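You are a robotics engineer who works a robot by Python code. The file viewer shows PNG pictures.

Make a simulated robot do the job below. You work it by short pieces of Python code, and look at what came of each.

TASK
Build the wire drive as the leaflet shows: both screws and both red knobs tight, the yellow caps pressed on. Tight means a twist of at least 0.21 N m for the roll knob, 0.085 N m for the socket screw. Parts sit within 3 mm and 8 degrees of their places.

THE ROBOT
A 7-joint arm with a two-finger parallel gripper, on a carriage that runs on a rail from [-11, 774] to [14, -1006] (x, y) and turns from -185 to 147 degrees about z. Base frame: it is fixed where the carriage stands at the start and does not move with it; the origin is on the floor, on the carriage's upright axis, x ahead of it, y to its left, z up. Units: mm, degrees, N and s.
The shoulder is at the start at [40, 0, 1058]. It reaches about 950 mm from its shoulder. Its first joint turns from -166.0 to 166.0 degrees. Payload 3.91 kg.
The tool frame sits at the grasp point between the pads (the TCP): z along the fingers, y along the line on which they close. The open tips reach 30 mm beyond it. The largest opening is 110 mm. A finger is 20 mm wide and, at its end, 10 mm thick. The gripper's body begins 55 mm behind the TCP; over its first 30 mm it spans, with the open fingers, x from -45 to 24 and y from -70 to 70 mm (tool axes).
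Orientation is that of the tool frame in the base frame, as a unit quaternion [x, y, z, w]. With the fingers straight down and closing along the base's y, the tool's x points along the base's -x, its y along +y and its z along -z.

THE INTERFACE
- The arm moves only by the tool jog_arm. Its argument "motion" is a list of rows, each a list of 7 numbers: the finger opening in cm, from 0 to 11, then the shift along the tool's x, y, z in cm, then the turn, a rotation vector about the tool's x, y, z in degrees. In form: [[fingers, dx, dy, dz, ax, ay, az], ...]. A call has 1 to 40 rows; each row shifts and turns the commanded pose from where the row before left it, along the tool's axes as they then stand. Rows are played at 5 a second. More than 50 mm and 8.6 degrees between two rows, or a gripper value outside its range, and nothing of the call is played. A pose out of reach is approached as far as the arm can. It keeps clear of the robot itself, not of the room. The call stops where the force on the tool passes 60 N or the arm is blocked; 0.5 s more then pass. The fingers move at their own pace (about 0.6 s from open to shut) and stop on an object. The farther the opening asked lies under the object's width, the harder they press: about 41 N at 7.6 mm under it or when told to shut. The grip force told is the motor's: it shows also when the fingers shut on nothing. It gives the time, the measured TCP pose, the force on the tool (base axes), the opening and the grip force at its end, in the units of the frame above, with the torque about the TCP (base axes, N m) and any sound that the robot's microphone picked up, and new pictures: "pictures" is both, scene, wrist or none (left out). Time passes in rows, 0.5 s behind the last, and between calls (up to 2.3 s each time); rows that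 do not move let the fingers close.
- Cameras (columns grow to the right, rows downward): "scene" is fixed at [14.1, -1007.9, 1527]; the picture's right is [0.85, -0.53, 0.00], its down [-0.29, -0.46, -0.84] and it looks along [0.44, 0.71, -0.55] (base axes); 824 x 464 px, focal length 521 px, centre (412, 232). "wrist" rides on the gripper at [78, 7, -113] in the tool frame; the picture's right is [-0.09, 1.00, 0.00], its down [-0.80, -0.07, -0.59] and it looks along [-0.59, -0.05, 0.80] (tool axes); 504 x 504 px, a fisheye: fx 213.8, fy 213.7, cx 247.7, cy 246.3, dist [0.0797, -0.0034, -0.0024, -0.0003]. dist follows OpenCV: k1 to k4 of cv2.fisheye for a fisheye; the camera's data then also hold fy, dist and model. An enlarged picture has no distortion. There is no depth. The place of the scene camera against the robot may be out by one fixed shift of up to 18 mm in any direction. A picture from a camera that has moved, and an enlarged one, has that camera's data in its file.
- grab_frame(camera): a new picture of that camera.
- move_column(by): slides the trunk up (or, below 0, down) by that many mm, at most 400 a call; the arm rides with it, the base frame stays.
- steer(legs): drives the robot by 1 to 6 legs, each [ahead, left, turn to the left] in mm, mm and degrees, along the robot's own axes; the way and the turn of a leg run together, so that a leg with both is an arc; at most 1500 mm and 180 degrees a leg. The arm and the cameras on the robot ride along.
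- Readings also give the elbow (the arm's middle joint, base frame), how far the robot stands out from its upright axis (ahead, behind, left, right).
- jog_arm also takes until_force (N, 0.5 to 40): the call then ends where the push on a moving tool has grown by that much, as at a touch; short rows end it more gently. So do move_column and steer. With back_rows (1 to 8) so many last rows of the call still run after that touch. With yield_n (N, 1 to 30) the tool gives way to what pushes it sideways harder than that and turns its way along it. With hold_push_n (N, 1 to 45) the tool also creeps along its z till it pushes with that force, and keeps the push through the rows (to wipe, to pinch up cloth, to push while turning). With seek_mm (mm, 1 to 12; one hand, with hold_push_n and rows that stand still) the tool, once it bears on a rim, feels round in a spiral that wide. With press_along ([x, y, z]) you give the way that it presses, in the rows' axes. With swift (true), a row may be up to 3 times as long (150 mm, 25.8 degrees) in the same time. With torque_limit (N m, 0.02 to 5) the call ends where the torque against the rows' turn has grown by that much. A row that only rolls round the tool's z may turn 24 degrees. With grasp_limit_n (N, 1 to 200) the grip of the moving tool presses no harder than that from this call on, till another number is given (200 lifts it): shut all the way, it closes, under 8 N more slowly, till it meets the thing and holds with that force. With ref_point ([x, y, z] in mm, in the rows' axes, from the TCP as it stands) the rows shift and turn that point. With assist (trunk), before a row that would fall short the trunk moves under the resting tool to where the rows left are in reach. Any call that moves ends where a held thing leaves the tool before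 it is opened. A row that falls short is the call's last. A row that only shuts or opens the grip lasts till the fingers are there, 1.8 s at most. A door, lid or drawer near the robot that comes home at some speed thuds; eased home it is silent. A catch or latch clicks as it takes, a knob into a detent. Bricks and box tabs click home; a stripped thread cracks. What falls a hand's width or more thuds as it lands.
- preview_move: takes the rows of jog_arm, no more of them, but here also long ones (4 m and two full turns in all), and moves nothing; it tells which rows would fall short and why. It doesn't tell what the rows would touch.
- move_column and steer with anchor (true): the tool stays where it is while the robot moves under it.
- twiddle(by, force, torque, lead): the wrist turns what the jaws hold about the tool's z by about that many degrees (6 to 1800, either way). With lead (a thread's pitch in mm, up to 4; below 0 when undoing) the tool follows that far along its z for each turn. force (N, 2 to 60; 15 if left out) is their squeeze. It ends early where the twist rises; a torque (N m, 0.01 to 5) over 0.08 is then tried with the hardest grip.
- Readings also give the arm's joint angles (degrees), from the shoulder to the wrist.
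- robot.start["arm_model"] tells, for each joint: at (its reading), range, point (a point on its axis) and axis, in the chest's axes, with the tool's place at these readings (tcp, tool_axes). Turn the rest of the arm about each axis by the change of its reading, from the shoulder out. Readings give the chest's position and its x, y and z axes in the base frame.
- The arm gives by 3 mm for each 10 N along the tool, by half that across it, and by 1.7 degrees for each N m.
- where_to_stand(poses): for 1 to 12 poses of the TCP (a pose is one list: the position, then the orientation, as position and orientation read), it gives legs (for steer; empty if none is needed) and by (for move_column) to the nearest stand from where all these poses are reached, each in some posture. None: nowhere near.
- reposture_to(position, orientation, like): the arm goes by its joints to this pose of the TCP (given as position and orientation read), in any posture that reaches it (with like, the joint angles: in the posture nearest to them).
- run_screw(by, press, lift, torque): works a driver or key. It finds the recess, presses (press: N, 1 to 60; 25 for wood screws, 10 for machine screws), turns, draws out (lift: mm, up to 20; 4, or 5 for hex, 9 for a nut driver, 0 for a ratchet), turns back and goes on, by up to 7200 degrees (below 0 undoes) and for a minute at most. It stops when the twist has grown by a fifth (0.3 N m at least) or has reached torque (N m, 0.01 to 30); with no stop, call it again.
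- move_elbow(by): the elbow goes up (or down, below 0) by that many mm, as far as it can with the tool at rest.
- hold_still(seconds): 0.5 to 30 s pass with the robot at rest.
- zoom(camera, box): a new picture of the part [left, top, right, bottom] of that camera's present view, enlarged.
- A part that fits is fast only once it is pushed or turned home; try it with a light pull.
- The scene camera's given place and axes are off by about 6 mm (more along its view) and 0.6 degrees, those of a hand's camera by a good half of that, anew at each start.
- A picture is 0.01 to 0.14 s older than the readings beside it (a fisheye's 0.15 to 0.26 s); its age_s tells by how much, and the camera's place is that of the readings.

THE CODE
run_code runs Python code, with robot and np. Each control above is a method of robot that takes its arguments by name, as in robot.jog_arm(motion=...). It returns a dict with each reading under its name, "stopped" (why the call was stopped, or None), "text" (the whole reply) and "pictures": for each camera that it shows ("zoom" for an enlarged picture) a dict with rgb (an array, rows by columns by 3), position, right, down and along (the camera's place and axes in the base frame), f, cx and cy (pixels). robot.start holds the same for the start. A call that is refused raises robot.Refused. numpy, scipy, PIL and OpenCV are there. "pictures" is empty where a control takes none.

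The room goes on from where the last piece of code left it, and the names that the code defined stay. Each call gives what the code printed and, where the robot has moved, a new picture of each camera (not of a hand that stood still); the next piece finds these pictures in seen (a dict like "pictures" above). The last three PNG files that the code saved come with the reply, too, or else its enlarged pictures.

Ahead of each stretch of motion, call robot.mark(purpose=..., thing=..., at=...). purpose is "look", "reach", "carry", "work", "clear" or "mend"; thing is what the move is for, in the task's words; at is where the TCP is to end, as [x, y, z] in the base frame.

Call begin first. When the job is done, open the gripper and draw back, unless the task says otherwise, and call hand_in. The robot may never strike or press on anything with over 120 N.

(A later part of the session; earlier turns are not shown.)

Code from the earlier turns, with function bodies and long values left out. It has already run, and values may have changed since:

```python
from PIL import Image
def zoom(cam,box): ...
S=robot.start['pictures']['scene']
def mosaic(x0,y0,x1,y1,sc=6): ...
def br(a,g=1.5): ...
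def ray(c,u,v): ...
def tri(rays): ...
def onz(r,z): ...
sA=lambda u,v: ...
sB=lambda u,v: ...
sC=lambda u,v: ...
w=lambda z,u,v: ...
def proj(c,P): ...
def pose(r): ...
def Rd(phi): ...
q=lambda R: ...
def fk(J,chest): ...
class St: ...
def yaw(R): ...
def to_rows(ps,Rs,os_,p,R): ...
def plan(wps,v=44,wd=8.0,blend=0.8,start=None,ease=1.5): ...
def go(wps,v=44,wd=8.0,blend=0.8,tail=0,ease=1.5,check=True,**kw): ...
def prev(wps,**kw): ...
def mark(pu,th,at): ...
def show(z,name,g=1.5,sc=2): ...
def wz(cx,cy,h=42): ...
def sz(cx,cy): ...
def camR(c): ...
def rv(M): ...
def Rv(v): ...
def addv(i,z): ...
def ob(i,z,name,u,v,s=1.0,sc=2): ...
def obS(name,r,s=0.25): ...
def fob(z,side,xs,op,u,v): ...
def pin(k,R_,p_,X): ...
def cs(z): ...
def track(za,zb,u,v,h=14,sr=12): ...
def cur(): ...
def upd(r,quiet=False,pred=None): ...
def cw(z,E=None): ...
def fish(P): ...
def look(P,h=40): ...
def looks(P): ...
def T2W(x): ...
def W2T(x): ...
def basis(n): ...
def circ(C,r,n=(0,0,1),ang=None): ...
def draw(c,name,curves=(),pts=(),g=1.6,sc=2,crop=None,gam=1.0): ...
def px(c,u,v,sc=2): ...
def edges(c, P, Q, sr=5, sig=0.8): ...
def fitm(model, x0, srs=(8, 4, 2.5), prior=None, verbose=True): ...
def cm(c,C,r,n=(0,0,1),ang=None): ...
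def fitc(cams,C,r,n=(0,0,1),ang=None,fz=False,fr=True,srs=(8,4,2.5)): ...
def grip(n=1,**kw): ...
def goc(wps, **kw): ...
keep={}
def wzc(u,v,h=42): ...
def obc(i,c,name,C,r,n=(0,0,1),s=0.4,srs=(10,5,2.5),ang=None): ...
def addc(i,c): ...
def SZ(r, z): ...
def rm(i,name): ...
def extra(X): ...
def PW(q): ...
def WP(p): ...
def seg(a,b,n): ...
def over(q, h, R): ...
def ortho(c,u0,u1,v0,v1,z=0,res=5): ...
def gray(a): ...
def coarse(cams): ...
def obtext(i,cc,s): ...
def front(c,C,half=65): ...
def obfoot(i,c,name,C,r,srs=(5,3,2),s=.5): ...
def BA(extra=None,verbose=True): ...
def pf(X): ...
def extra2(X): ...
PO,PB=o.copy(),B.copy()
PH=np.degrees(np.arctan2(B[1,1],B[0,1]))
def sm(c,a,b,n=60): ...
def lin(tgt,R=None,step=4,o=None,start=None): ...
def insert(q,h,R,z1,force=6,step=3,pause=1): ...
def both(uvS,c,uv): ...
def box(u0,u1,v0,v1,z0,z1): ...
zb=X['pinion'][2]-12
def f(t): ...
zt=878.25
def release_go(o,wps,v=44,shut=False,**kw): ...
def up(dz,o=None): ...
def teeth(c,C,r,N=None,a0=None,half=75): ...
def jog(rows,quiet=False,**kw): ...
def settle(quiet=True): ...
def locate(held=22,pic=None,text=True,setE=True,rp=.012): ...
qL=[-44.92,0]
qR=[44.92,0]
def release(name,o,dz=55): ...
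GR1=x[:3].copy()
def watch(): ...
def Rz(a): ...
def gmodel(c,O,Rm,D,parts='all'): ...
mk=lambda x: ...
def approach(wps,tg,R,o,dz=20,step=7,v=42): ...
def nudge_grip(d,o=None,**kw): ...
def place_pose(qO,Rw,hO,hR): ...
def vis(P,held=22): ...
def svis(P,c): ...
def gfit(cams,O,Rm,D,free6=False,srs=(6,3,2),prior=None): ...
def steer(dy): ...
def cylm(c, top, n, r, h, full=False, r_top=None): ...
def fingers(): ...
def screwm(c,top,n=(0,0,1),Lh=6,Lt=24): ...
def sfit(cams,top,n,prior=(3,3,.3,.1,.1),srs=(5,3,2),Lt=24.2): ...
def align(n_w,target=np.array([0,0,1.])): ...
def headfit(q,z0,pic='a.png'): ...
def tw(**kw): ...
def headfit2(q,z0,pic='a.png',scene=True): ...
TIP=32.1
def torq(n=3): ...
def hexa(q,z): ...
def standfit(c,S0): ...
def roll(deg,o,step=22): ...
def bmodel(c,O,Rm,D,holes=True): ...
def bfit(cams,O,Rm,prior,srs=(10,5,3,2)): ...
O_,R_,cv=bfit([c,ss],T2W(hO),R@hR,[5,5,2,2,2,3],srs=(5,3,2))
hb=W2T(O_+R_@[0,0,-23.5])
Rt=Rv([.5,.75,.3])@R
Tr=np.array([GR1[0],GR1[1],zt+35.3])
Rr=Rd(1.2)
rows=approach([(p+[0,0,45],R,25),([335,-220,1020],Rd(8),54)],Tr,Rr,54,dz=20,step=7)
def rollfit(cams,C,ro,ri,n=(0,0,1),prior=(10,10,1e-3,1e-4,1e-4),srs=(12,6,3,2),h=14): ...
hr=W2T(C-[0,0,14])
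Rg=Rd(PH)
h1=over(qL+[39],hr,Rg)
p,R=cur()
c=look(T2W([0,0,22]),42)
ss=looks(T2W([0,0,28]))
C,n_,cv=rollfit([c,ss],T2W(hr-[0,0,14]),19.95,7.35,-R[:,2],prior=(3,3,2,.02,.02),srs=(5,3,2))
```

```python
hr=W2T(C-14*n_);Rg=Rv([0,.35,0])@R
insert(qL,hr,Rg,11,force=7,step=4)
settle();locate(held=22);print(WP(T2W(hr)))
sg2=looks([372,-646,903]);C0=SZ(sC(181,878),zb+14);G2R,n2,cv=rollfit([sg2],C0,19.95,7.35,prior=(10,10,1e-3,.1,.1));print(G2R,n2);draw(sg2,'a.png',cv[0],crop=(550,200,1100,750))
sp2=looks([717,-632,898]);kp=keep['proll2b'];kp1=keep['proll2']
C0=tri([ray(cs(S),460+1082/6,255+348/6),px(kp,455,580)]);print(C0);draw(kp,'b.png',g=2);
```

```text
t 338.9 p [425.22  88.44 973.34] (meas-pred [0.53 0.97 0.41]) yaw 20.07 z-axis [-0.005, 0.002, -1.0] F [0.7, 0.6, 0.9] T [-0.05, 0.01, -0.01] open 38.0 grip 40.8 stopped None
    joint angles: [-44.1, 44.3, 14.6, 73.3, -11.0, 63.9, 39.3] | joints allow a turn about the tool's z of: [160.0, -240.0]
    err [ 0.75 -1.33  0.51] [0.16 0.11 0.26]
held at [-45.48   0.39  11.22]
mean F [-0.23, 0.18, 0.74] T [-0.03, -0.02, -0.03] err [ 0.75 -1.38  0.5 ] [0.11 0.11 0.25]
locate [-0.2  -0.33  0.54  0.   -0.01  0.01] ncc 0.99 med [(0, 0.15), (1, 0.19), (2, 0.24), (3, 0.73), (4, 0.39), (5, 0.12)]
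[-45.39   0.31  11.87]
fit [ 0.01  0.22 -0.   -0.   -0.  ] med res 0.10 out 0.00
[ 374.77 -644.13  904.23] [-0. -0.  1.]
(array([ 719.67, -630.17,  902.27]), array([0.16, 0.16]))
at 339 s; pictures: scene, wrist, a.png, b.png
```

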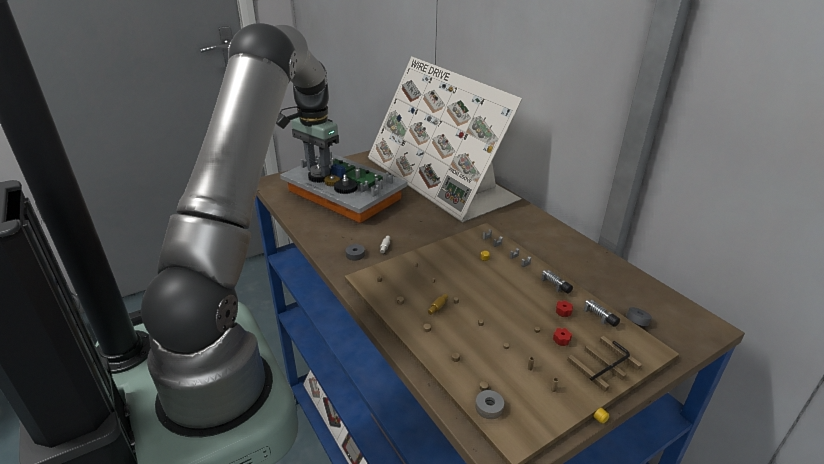

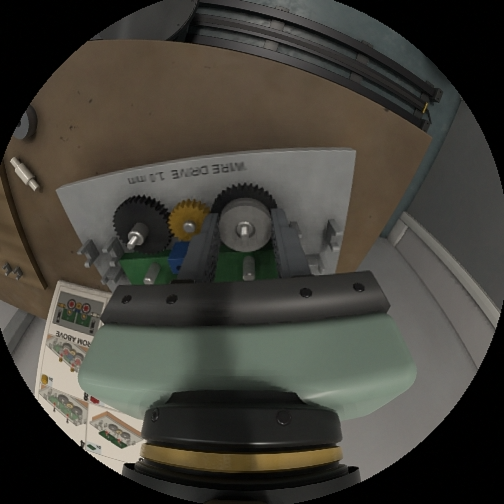

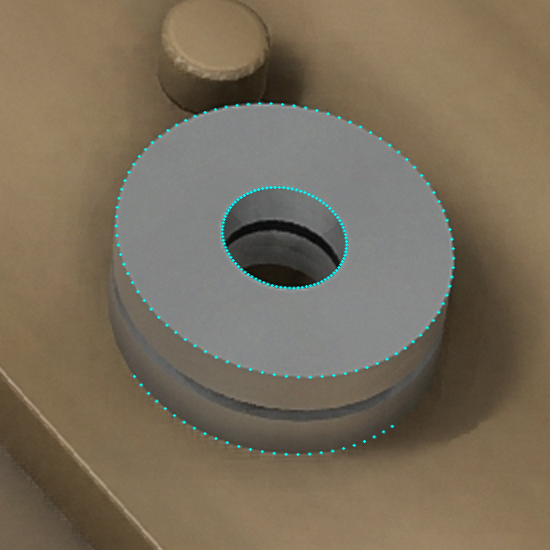

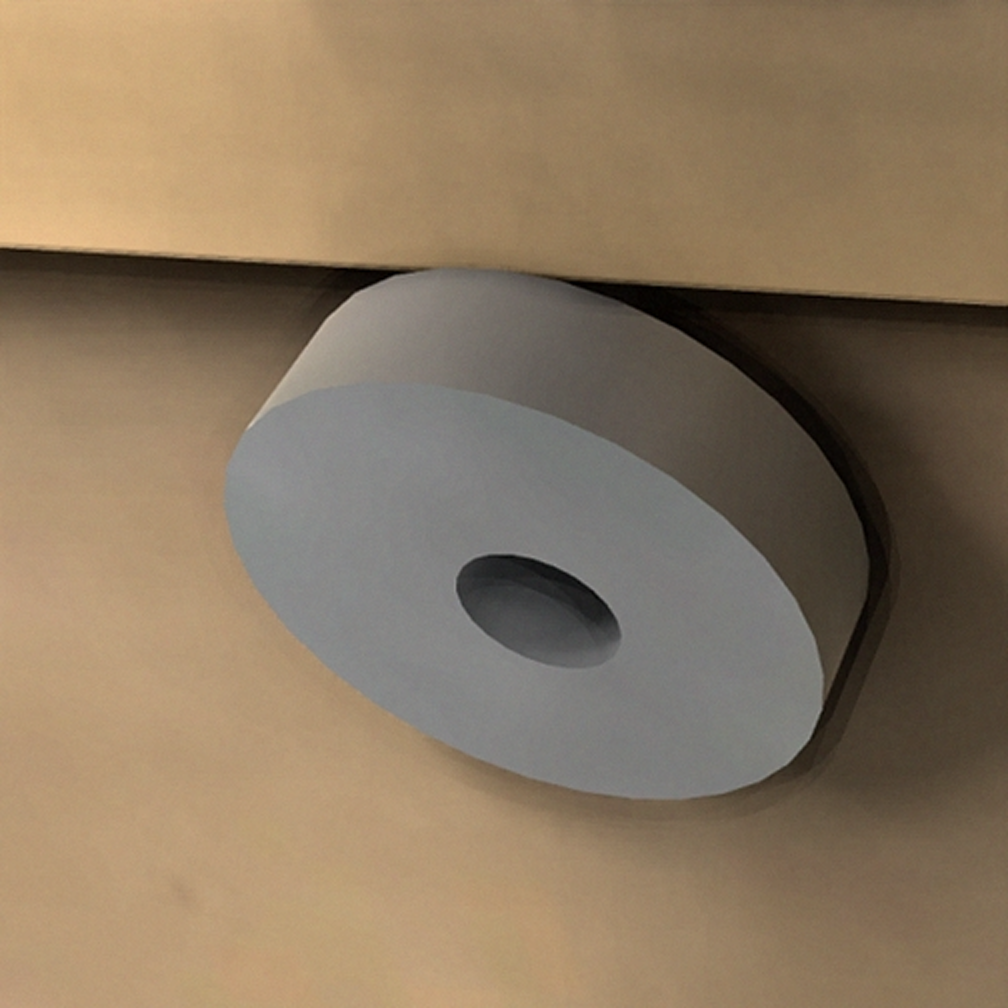

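```python
def postm(c,P,top=True):
    o=cylm(c,P+[0,0,21.3],(0,0,1),4.98,20)
    return o if top else o[1:]
POST={}
for k,q_ in(('L',[-44.85,40.7,12]),('R',[45.3,41.2,12])):
    c=look(PW(q_)+[0,0,12],26);ss=looks(PW(q_))
    def md(x):
        P=np.r_[x,PO[2]+12];return postm(c,P,False)+[cm(c,P,4.98,ang=front(c,P,60))]+postm(ss,P,False)
    x=fitm(md,PW(q_)[:2],srs=(6,3,2));POST[k]=WP(np.r_[x,PO[2]+12]);print(k,POST[k])
    Image.fromarray(np.hstack([draw(c,None,[m[1] for m in md(x) if m[0] is c],crop=(250,250,750,750)),draw(ss,None,[m[1] for m in md(x) if m[0] is ss],sc=4,crop=(1400,600,1900,1100))])).save(k+'.png')
```

```text
fit [464.81 102.14] med res 0.21 out 0.03
L [-44.75  40.93  12.  ]
fit [496.42  17.18] med res 0.31 out 0.02
R [45.91 41.29 12.  ]
at 339 s; pictures: L.png, R.png
```

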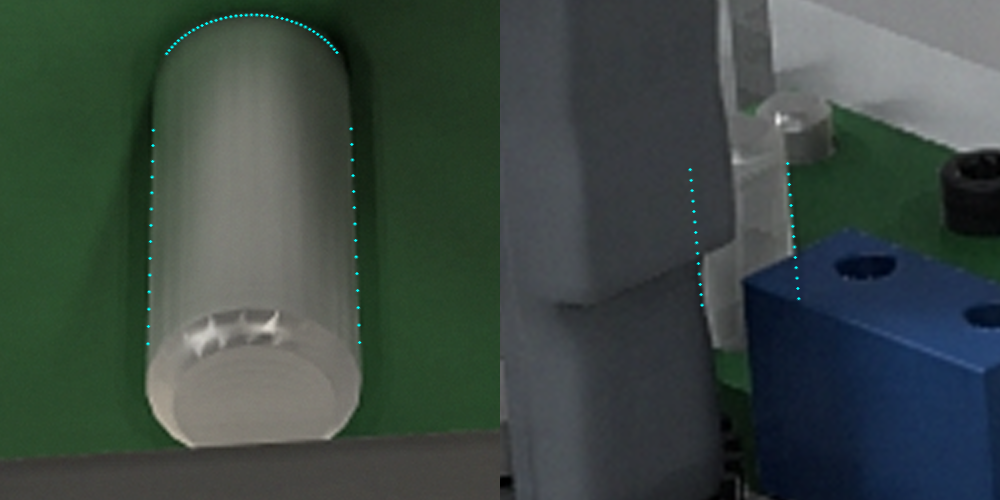

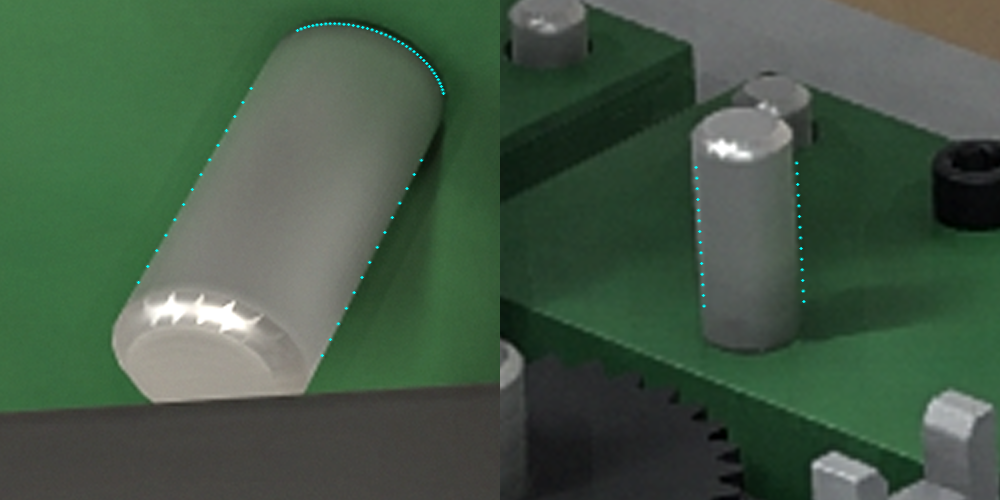

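```python
POST['R']=np.array([45.5,41.2,12])
release('grooved roll',46)
P1=np.array([385.2,-186.6,zt+14]);Tr=np.array([P1[0],P1[1],zt+35.5]);p,R=cur();Rr=Rd(30)
mark('reach','pressure roll',Tr)
rows=approach([(p+[0,0,48],R,46),([390,-130,1015],Rd(28),54)],Tr,Rr,54,dz=20,step=7)
jog(rows);settle()
c=look(P1,42);C,n_,cv=rollfit([c],P1,19.8,5.3);print(W2T(C));draw(c,'a.png',cv[0],sc=1.5,g=2)
keep['white3']=look([452,-190,886],50)
```

```text
t 343.3 p [ 385.59 -185.57  914.95] (meas-pred [0.45 1.19 1.38]) yaw 29.99 z-axis [0.004, -0.004, -1.0] F [-0.2, -0.2, -0.5] T [-0.02, 0.02, 0.0] open 54.3 grip 0.0 stopped None
    joint angles: [-22.1, 22.2, 13.2, 124.4, -9.2, 34.3, 11.8] | joints allow a turn about the tool's z of: [230.0, -230.0]
    err [ 2.34 -0.97  1.51] [-0.17 -0.15  0.31]
mean F [-0.1, 0.12, -0.08] T [0.0, -0.01, -0.04] err [ 2.29 -0.99  1.47] [-0.19 -0.1   0.29]
fit [-0.2   0.06 -0.    0.    0.  ] med res 0.52 out 0.15
[ 1.05 -0.5  22.79]
at 344 s; pictures: scene, wrist, a.png
```

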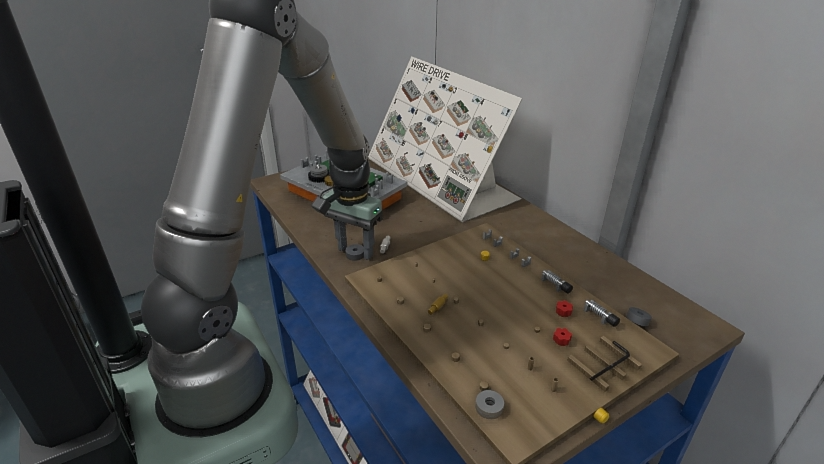

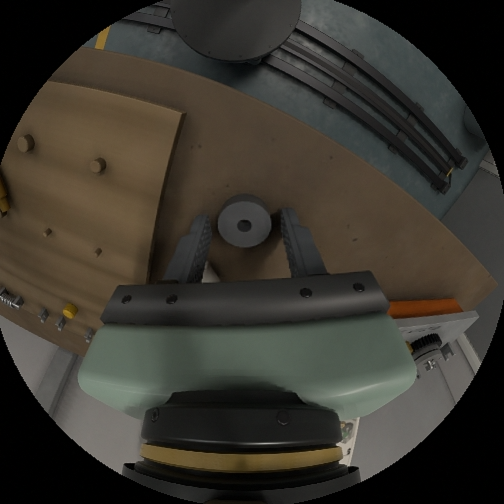

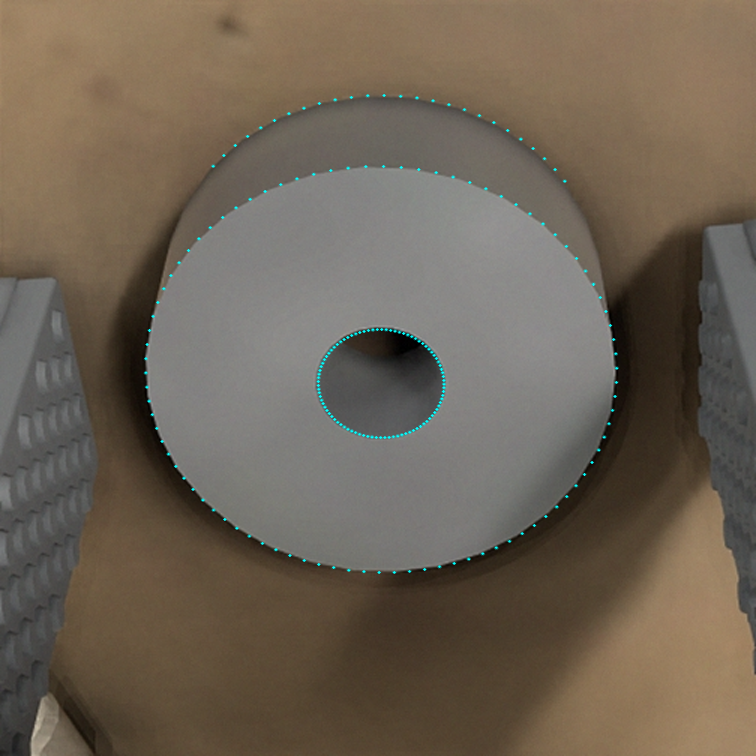

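```python
grip(2);p,R=cur()
c=look(P1,42);C,n_,cv=rollfit([c],C,19.72,5.42,prior=(10,10,1e-3,1e-4,1e-4));print(W2T(C))
hr=W2T(C-[0,0,14]);Rg=Rd(45);q_=list(POST['L'][:2])
mark('carry','pressure roll',over(q_+[12],hr,Rg));h1=over(q_+[39.5],hr,Rg)
go([(p+[0,0,75],R,0),([440,10,1028],Rd(42),0),(h1+[0,0,20],Rg,0),(h1,Rg,0)],ease=2)
settle();locate(held=22);p,R=cur()
c=look(T2W([0,0,22]),42);ss=looks(T2W([0,0,28]));C,n_,cv=rollfit([c,ss],T2W(hr-[0,0,14]),19.72,5.42,-R[:,2],prior=(3,3,2,.02,.02),srs=(5,3,2));print(W2T(C),n_,WP(C-14*n_))
draw(c,'a.png',cv[0],sc=1.5);draw(ss,'b.png',cv[1],sc=3,crop=(950,400,1550,1000))
```

```text
t 344.5 p [ 386.06 -185.56  915.04] (meas-pred [ 0.73 -0.12 -0.  ]) yaw 29.92 z-axis [-0.001, -0.001, -1.0] F [0.4, 0.2, 0.7] T [-0.07, -0.09, -0.02] open 38.8 grip 40.8 stopped None
    mean force: [0.21, -0.3, 0.14] | joint angles: [-21.7, 22.3, 13.4, 124.3, -8.9, 34.4, 11.4] | joints allow a turn about the tool's z of: [230.0, -230.0]
    err [ 3.02 -1.16  1.42] [-0.01  0.15  0.23]
fit [0.22 0.29 0.   0.   0.  ] med res 0.14 out 0.03
[ 1.03 -0.17 22.79]
t 347.4 p [ 465.33  102.5  1003.9 ] (meas-pred [-0.07 -0.54 -0.1 ]) yaw 45.21 z-axis [-0.002, -0.001, -1.0] F [-0.9, 0.8, -2.3] T [0.03, 0.01, 0.0] open 38.8 grip 40.0 stopped None
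    joint angles: [-41.8, 49.3, 18.2, 59.6, -14.3, 73.2, 12.8] | joints allow a turn about the tool's z of: [180.0, -200.0]
    err [ 1.73 -1.31  1.06] [-0.05  0.24  0.44]
mean F [-0.24, 0.09, -1.59] T [0.01, 0.03, -0.01] err [ 1.67 -1.42  1.05] [-0.05  0.26  0.44]
locate [-0.67 -0.6  -0.94  0.01  0.01  0.03] ncc 0.99 med [(0, 0.14), (1, 0.18), (2, 1.28), (3, 1.54), (5, 0.45), (6, 0.46), (7, 0.04)]
fit [-0.12 -0.17  0.28  0.    0.  ] med res 0.14 out 0.02
[ 1.21 -0.2  22.51] [0.01 0.   1.  ] [-43.77  39.48  38.74]
at 348 s; pictures: scene, wrist, a.png, b.png
```

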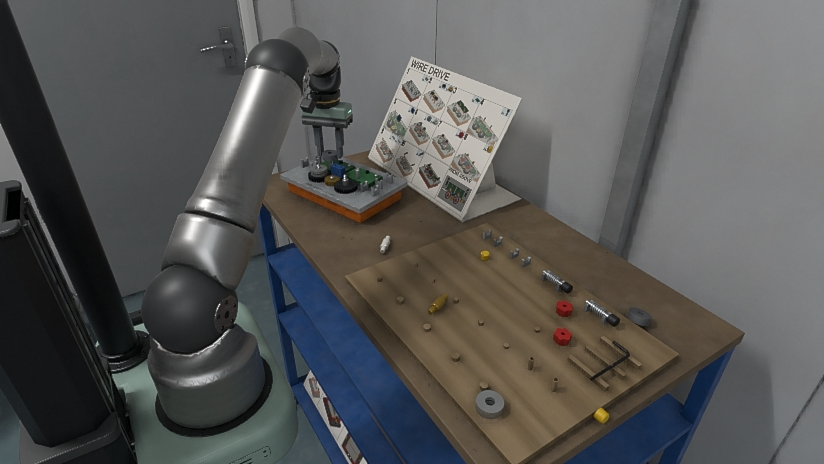

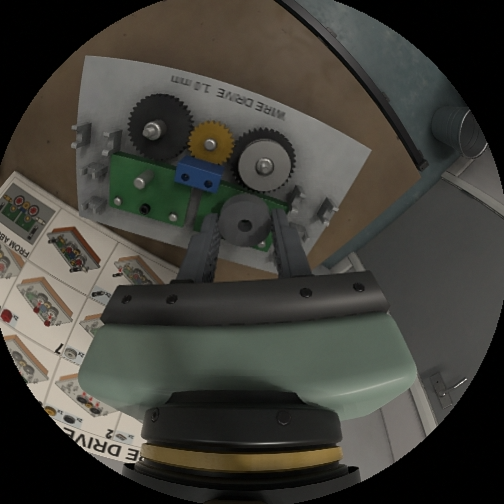

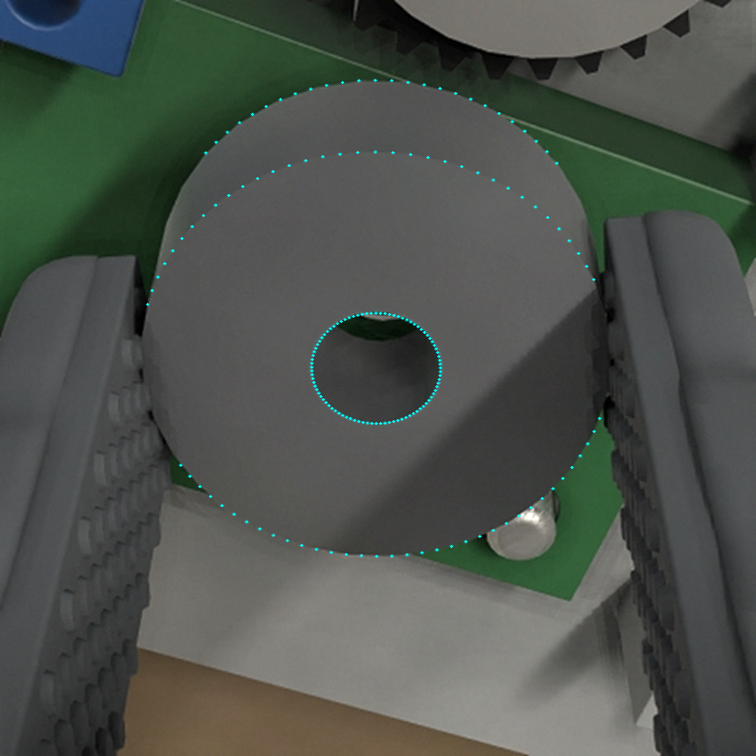

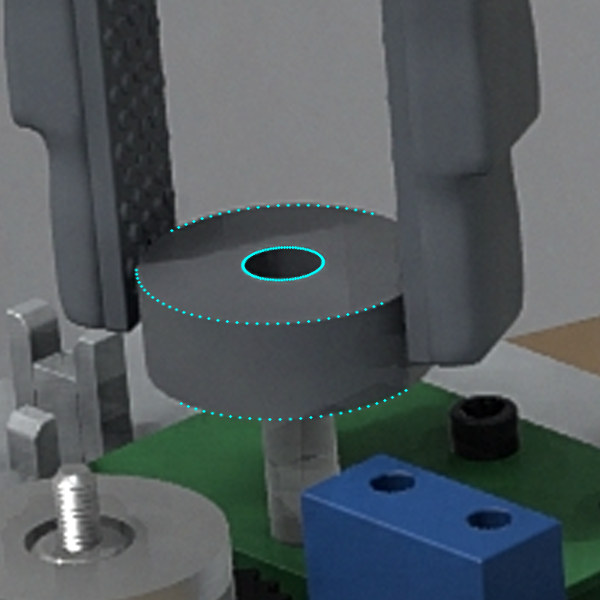

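```python
hr=W2T(C-14*n_);Rg=Rv([0,-.3,0])@R
r=insert(q_,hr,Rg,11,force=7,step=4)
settle();locate(held=22);print(WP(T2W(hr)))
peg=SZ(sC(146,775),896.5);print(peg,peg-G2R)
for phi in(45,60,70,80,90):
    l=Rd(phi).T@(peg-G2R);print(phi,l[:2])
ss=looks(T2W([0,0,28]));draw(ss,'b.png',sc=3,crop=(950,400,1550,1000),g=2)
```

```text
t 350.0 p [465.48 103.13 976.05] (meas-pred [ 0.05 -0.14  1.52]) yaw 45.18 z-axis [0.008, 0.001, -1.0] F [0.4, -0.8, 1.5] T [-0.04, 0.02, -0.01] open 38.8 grip 40.7 stopped None
    joint angles: [-42.0, 50.5, 17.7, 61.7, -14.8, 69.4, 13.4] | joints allow a turn about the tool's z of: [180.0, -200.0]
    err [ 0.93 -2.12  1.63] [ 0.05 -0.03  0.42]
held at [-44.65  41.14  11.83]
mean F [0.27, -0.45, 1.98] T [-0.02, 0.04, -0.01] err [ 0.95 -2.09  1.63] [ 0.08 -0.    0.42]
locate [-0.37  0.3  -0.33  0.02  0.01  0.02] ncc 0.99 med [(0, 0.16), (1, 0.13), (2, 1.4), (3, 2.4), (5, 0.55), (7, 0.17)]
[-45.06  40.9   11.93]
[ 391.7  -610.39  896.5 ] [16.93 33.74 -7.73]
45 [-35.82  11.88]
60 [-37.68   2.21]
70 [-37.49  -4.37]
80 [-36.16 -10.81]
90 [-33.74 -16.93]
at 351 s; pictures: scene, wrist, b.png
```

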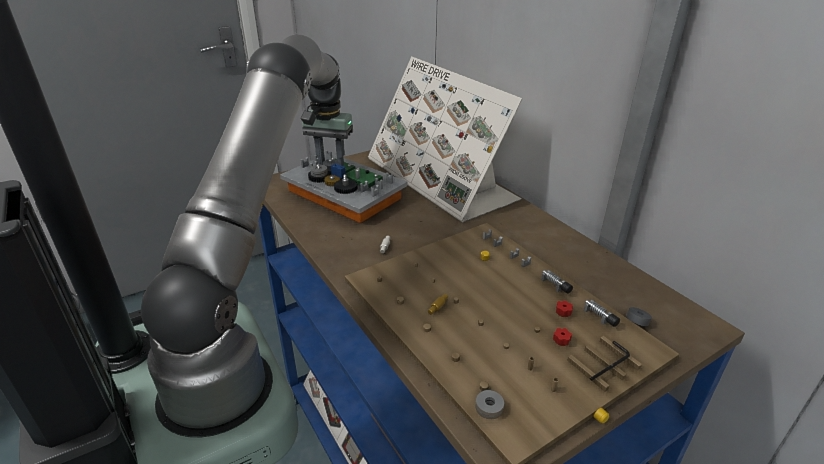

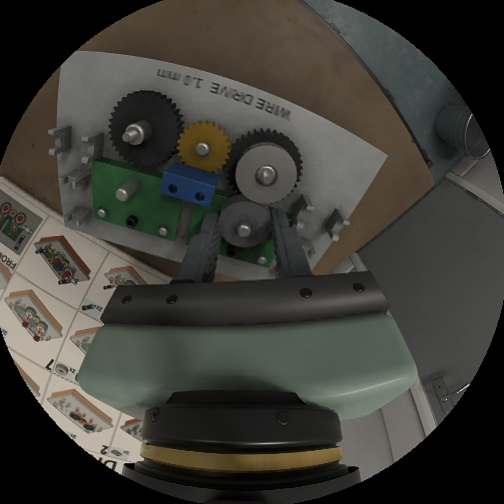

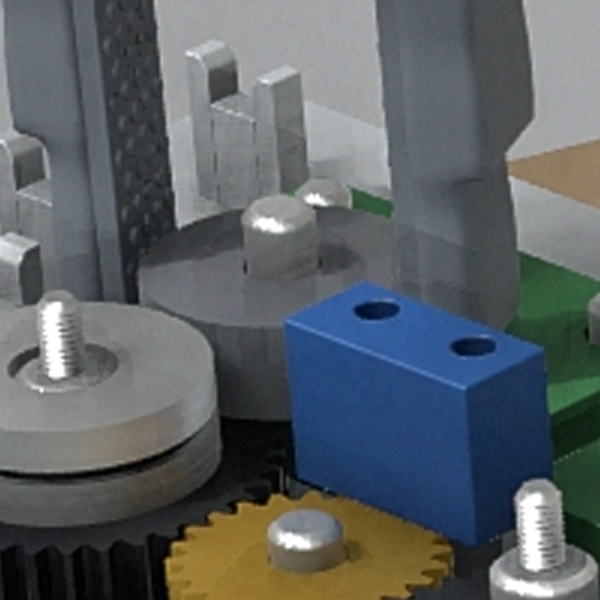

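```python
release('pressure roll',46)
Tr=np.array([G2R[0],G2R[1],zb+35.5]);p,R=cur();Rr=Rd(35)
mark('reach','grooved roll',Tr)
rows=approach([(p+[0,0,48],R,46),([430,-300,1020],Rd(38),54),([382,-610,1000],Rr,54)],Tr,Rr,54,dz=20,step=7,v=46)
print(len(rows),robot.preview_move(motion=rows)['text'])
jog(rows);settle()
c=look(G2R,42);C,n_,cv=rollfit([c],G2R,19.9,7.35);print(W2T(C));draw(c,'a.png',cv[0],sc=1.5)
cp2=SZ(sC(848,962),zt+8);print(cp2,fish(cp2));keep['cap2']=look(cp2,30);draw(keep['cap2'],'b.png')
```

```text
24 every row is in reach
t 356.4 p [ 374.53 -643.39  927.21] (meas-pred [-0.25  0.77  1.53]) yaw 34.91 z-axis [-0.0, 0.001, -1.0] F [0.9, 0.0, -1.2] T [-0.01, 0.0, 0.0] open 54.0 grip 0.2 stopped None
    joint angles: [28.8, 19.9, -7.3, 124.7, 4.2, 35.6, -74.2] | joints allow a turn about the tool's z of: [300.0, -160.0]
    err [ 6.58 -1.92  0.36] [0.16 0.02 0.38]
mean F [-0.06, 0.0, -0.35] T [-0.01, 0.0, 0.01] err [ 6.63 -1.97  0.51] [0.15 0.02 0.38]
fit [ 0.2 -0.1  0.  -0.  -0. ] med res 0.17 out 0.00
[ 0.14 -0.93 23.12]
[ 506.58 -735.73  886.25] (np.float64(115.12629155630296), np.float64(272.7484380546365))
at 357 s; pictures: scene, wrist, a.png, b.png
```

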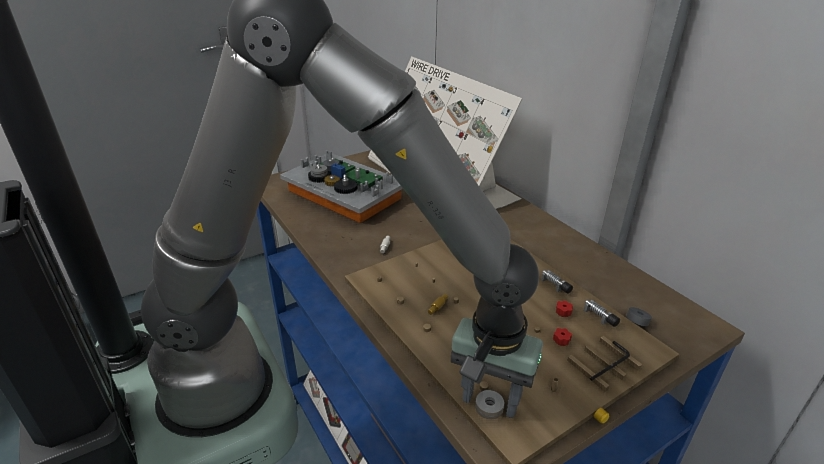

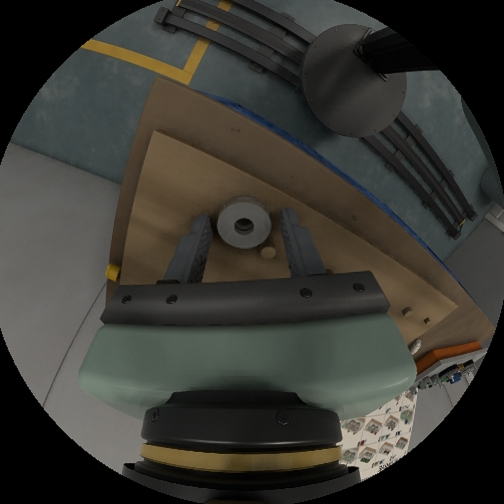

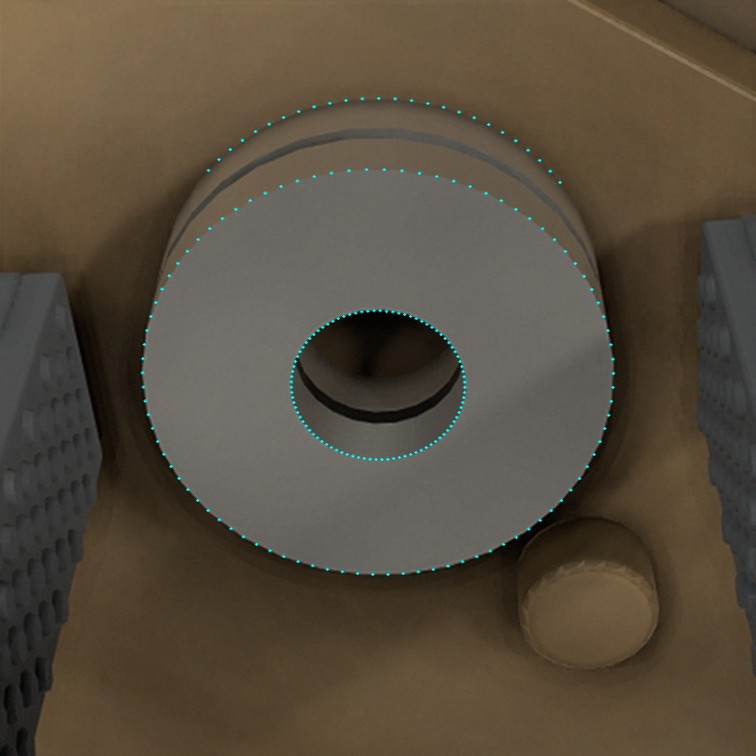

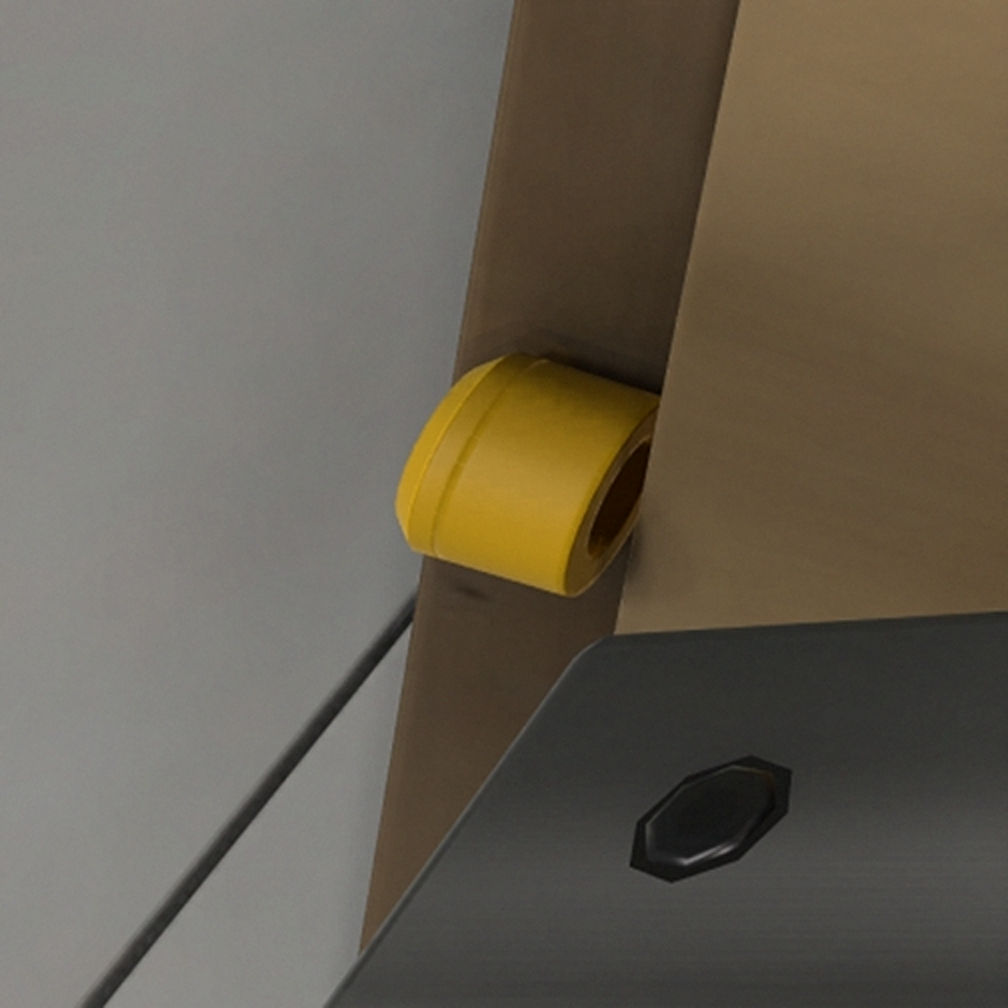

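```python
grip(2);p,R=cur()
c=look(G2R,42);C,n_,cv=rollfit([c],C,19.9,7.35);print(W2T(C))
hr=W2T(C-[0,0,14]);Rg=Rd(PH)
mark('carry','grooved roll',over(qR+[12],hr,Rg));h1=over(qR+[40],hr,Rg)
go([(p+[0,0,65],R,0),([425,-250,1028],Rd(25),0),(h1+[0,-10,22],Rg,0),(h1+[0,0,16],Rg,0),(h1,Rg,0)],ease=2,v=46)
settle();locate(held=22);p,R=cur()
c=look(T2W([0,0,22]),42);ss=looks(T2W([0,0,28]));C,n_,cv=rollfit([c,ss],T2W(hr-[0,0,14]),19.9,7.35,-R[:,2],prior=(3,3,2,.02,.02),srs=(5,3,2));print(W2T(C),n_,WP(C-14*n_))
draw(c,'a.png',cv[0],sc=1.2);draw(ss,'b.png',cv[1],sc=3,crop=(950,400,1550,1000))
```

```text
t 357.6 p [ 374.57 -643.43  927.39] (meas-pred [ 0.01 -0.05  0.07]) yaw 34.90 z-axis [-0.001, -0.0, -1.0] F [0.3, -0.7, 0.3] T [0.06, 0.01, 0.02] open 38.7 grip 41.2 stopped None
    mean force: [0.1, -0.12, -0.08] | joint angles: [28.8, 19.9, -7.3, 124.7, 4.2, 35.7, -74.1] | joints allow a turn about the tool's z of: [300.0, -160.0]
    err [ 6.63 -2.01  0.51] [0.11 0.07 0.38]
fit [-0.5   0.51  0.   -0.   -0.  ] med res 0.16 out 0.01
[ 0.22 -0.19 23.16]
t 361.8 p [ 456.13    5.36 1001.75] (meas-pred [-1.32  1.24 -3.11]) yaw 20.25 z-axis [0.002, -0.002, -1.0] F [0.1, -0.6, -0.7] T [-0.01, -0.01, 0.01] open 38.7 grip 41.0 stopped None
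    joint angles: [-34.7, 36.2, 16.1, 83.2, -10.8, 62.1, 32.5] | joints allow a turn about the tool's z of: [180.0, -230.0]
    err [ 1.12 -0.35 -1.46] [-0.01 -0.03  0.45]
mean F [-0.27, -0.08, -1.18] T [-0.03, 0.0, 0.03] err [ 1.29 -0.19 -1.19] [ 0.01 -0.06  0.51]
locate [ 0.4  -0.4   0.41  0.01  0.    0.02] ncc 0.99 med [(0, 0.11), (1, 0.19), (2, 1.47), (3, 1.89), (4, 0.13), (5, 0.48)]
fit [ 0.08  0.04 -0.05 -0.   -0.  ] med res 0.16 out 0.00
[ 0.13 -0.19 23.22] [-0.01  0.    1.  ] [43.85 -0.23 37.43]
at 362 s; pictures: scene, wrist, a.png, b.png
```

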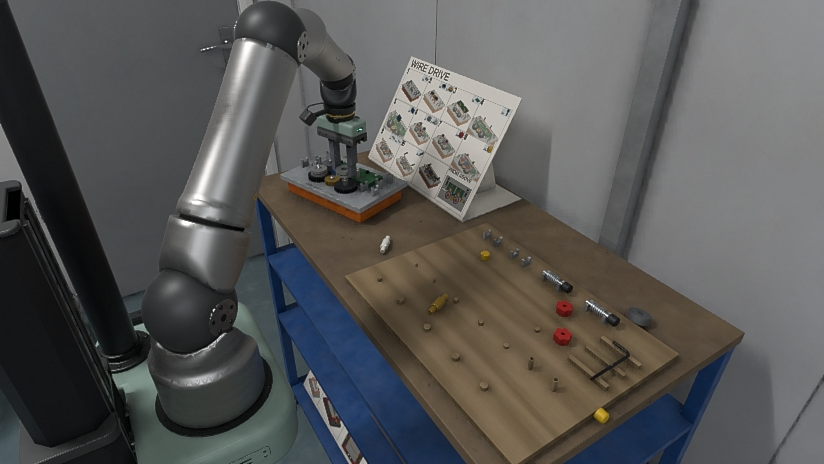

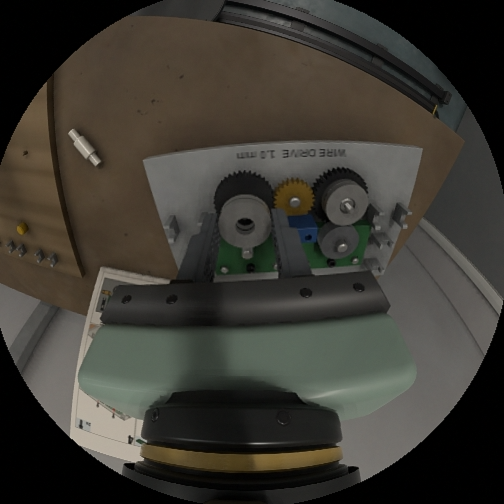

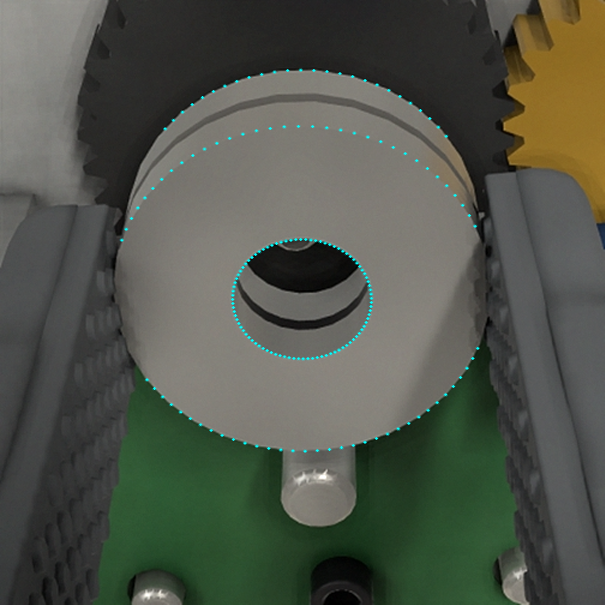

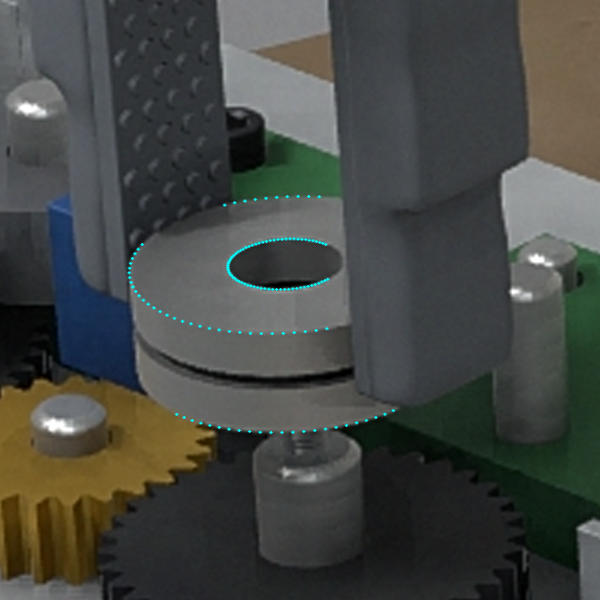

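```python
hr=W2T(C-14*n_);Rg=Rv([.1,.25,0])@R
r=insert(qR,hr,Rg,11,force=7,step=4)
settle();locate(held=22);print(WP(T2W(hr)))
sp2=looks([717,-632,898])
C0,e=tri([ray(cs(S),460+1082/6,255+348/6),px(kp,538,611)]);print(C0,e)
for cams in([sp2,kp],[sp2]):
    P2,n2,cv=rollfit(cams,C0,19.72,5.42,(.3,0,.95),prior=(10,10,5,.3,.3));print(P2,n2,np.degrees(np.arccos(n2[2])),'low rim',P2[2]-14*n2[2]-19.72*np.hypot(*n2[:2]))
draw(sp2,'a.png',cv[0],crop=(550,200,1100,750))
```

```text
t 364.5 p [457.42   4.11 976.52] (meas-pred [0.05 0.06 1.12]) yaw 20.30 z-axis [-0.003, 0.004, -1.0] F [0.3, -0.2, 1.2] T [-0.02, -0.05, 0.02] open 38.7 grip 40.8 stopped None
    joint angles: [-34.5, 37.9, 15.8, 84.7, -10.9, 59.0, 32.4] | joints allow a turn about the tool's z of: [180.0, -230.0]
    err [ 1.72 -0.57  0.25] [ 0.24 -0.    0.5 ]
held at [44.75  0.05 11.61]
mean F [0.47, 0.01, 0.42] T [0.0, -0.05, -0.01] err [ 1.72 -0.56  0.25] [0.24 0.   0.51]
locate [ 0.04 -0.09  0.07  0.01  0.    0.02] ncc 0.99 med [(0, 0.11), (1, 0.12), (2, 1.16), (3, 1.58), (4, 0.22), (5, 0.88)]
[44.82  0.08 11.99]
[ 723.61 -627.78  898.4 ] [0.22 0.22]
fit [ 0.02  0.14 -0.12  0.03  0.05] med res 0.27 out 0.13
[ 723.63 -627.63  898.28] [0.32 0.05 0.94] 19.157160776808073 low rim 878.5873426026061
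fit [ 0.35 -0.04 -0.13  0.01  0.06] med res 0.08 out 0.00
[ 723.96 -627.82  898.28] [0.31 0.06 0.95] 18.500789950993713 low rim 878.7419316260397
at 365 s; pictures: scene, wrist, a.png
```

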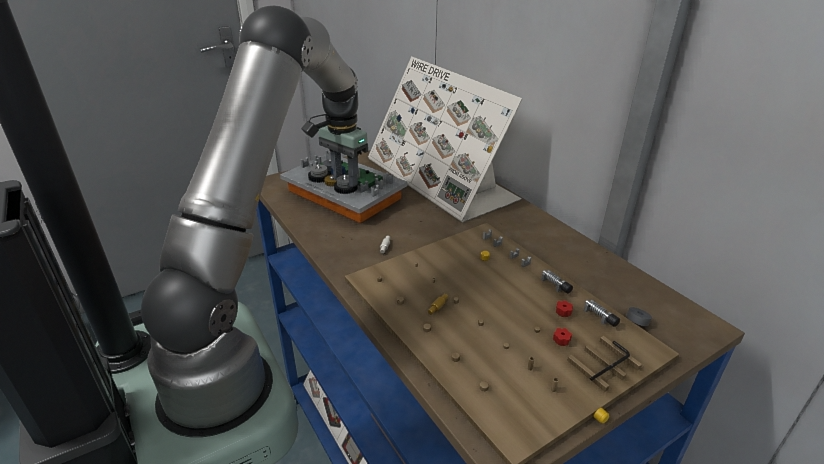

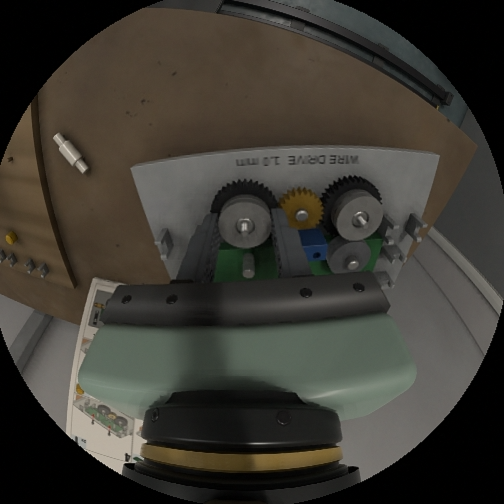

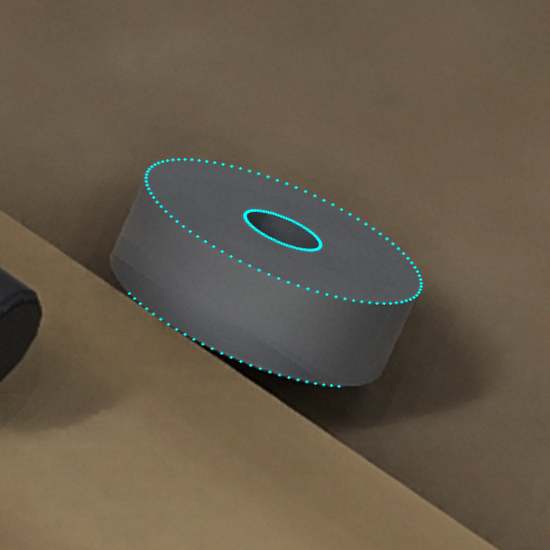

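```python
release('grooved roll',46)
phi=np.degrees(np.arctan2(n2[1],n2[0]));Rr=Rd(phi);COM=P2-7*n2;Tr=COM-Rr@[3,0,29.6];p,R=cur();print(phi,Tr)
mark('reach','pressure roll',Tr)
rows=approach([(p+[0,0,48],R,46),([600,-350,1020],Rd(14),54),([705,-600,990],Rr,54)],Tr,Rr,54,dz=20,step=7,v=46)
print(len(rows),robot.preview_move(motion=rows)['text'])
jog(rows);settle()
c=look(P2,42);C,n_,cv=rollfit([c],P2,19.72,5.42,n2,prior=(10,10,.3,.02,.02));print(W2T(C-7*n_),n_);draw(c,'a.png',cv[0],sc=1.5,g=2)
```

```text
10.980837653042483 [ 724.72 -627.67  921.24]
22 every row is in reach
t 370.4 p [ 724.32 -627.05  923.15] (meas-pred [-0.4   0.62  1.91]) yaw 10.93 z-axis [0.004, 0.001, -1.0] F [0.4, -0.1, -0.9] T [0.0, 0.01, 0.02] open 53.9 grip 0.2 stopped None
    joint angles: [20.1, 63.6, 6.7, 42.9, -6.2, 73.6, -26.4] | joints allow a turn about the tool's z of: [210.0, -160.0]
    err [ 6.96  1.75 -0.42] [ 0.19 -0.16  0.48]
mean F [-0.23, -0.16, -0.31] T [-0.02, 0.0, 0.01] err [ 6.96  1.92 -0.33] [ 0.2  -0.15  0.49]
fit [ 0.43 -0.36 -0.67  0.    0.  ] med res 0.09 out 0.01
[ 2.52 -1.25 32.24] [0.31 0.06 0.95]
at 371 s; pictures: scene, wrist, a.png
```

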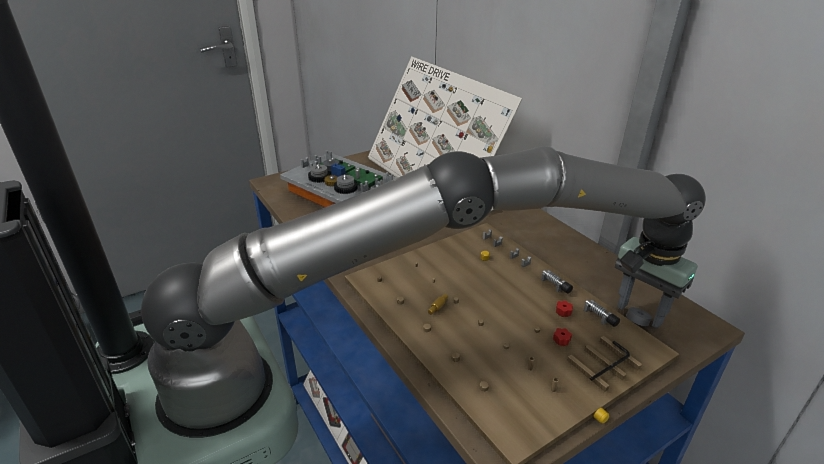

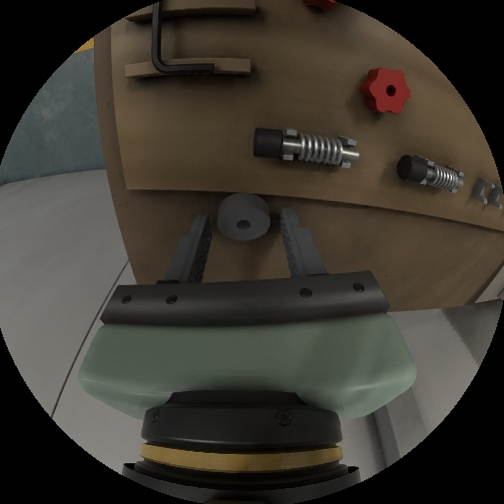

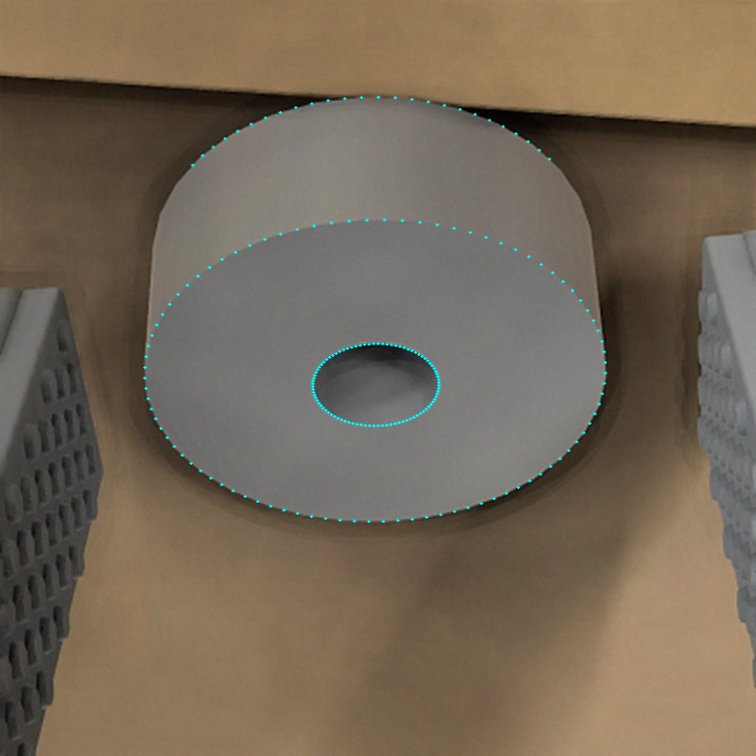

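```python
keep['spr2c']=wzc(306,149,62);keep['knob1d']=wzc(386,90,34)
nudge_grip([-.3,-1.1,2.6],46);p,R=cur()
c=look(P2,42);ss=looks(P2);C,n_,cv=rollfit([c],C,19.72,5.42,n_,prior=(10,10,2,.2,.2));print(W2T(C-7*n_),n_);draw(c,'a.png',cv[0],sc=1.5,g=2)
hr=W2T(C-14*n_);nr=R.T@n_
Rg=Rd(-5);Rg=align(Rg@nr)@Rg;q_=list(POST['R'][:2]);h1=over(q_+[40],hr,Rg);print(h1,Rg[:,2])
print('finger corners z at seat',[round(WP(over(q_+[12],hr,Rg)+Rg@[a,0,TIP])[2],1) for a in(10,-10)])
```

```text
t 372.1 p [ 724.41 -628.2   920.01] (meas-pred [-0.66 -0.38 -0.95]) yaw 10.94 z-axis [0.003, 0.001, -1.0] F [-0.1, -0.7, 0.8] T [0.01, 0.0, 0.0] open 37.3 grip 40.8 stopped None
    mean force: [0.05, -0.11, -0.05] | joint angles: [20.1, 64.0, 6.7, 42.7, -6.2, 73.5, -26.5] | joints allow a turn about the tool's z of: [210.0, -160.0]
    err [ 6.32  1.49 -1.31] [ 0.2  -0.11  0.49]
fit [-0.43 -0.3  -0.08  0.01  0.  ] med res 0.09 out 0.00
[ 2.86 -0.2  29.1 ] [0.32 0.06 0.95]
[ 489.39   18.31 1003.13] [ 0.33 -0.03 -0.94]
finger corners z at seat [np.float64(13.8), np.float64(20.4)]
at 372 s; pictures: scene, wrist, a.png
```

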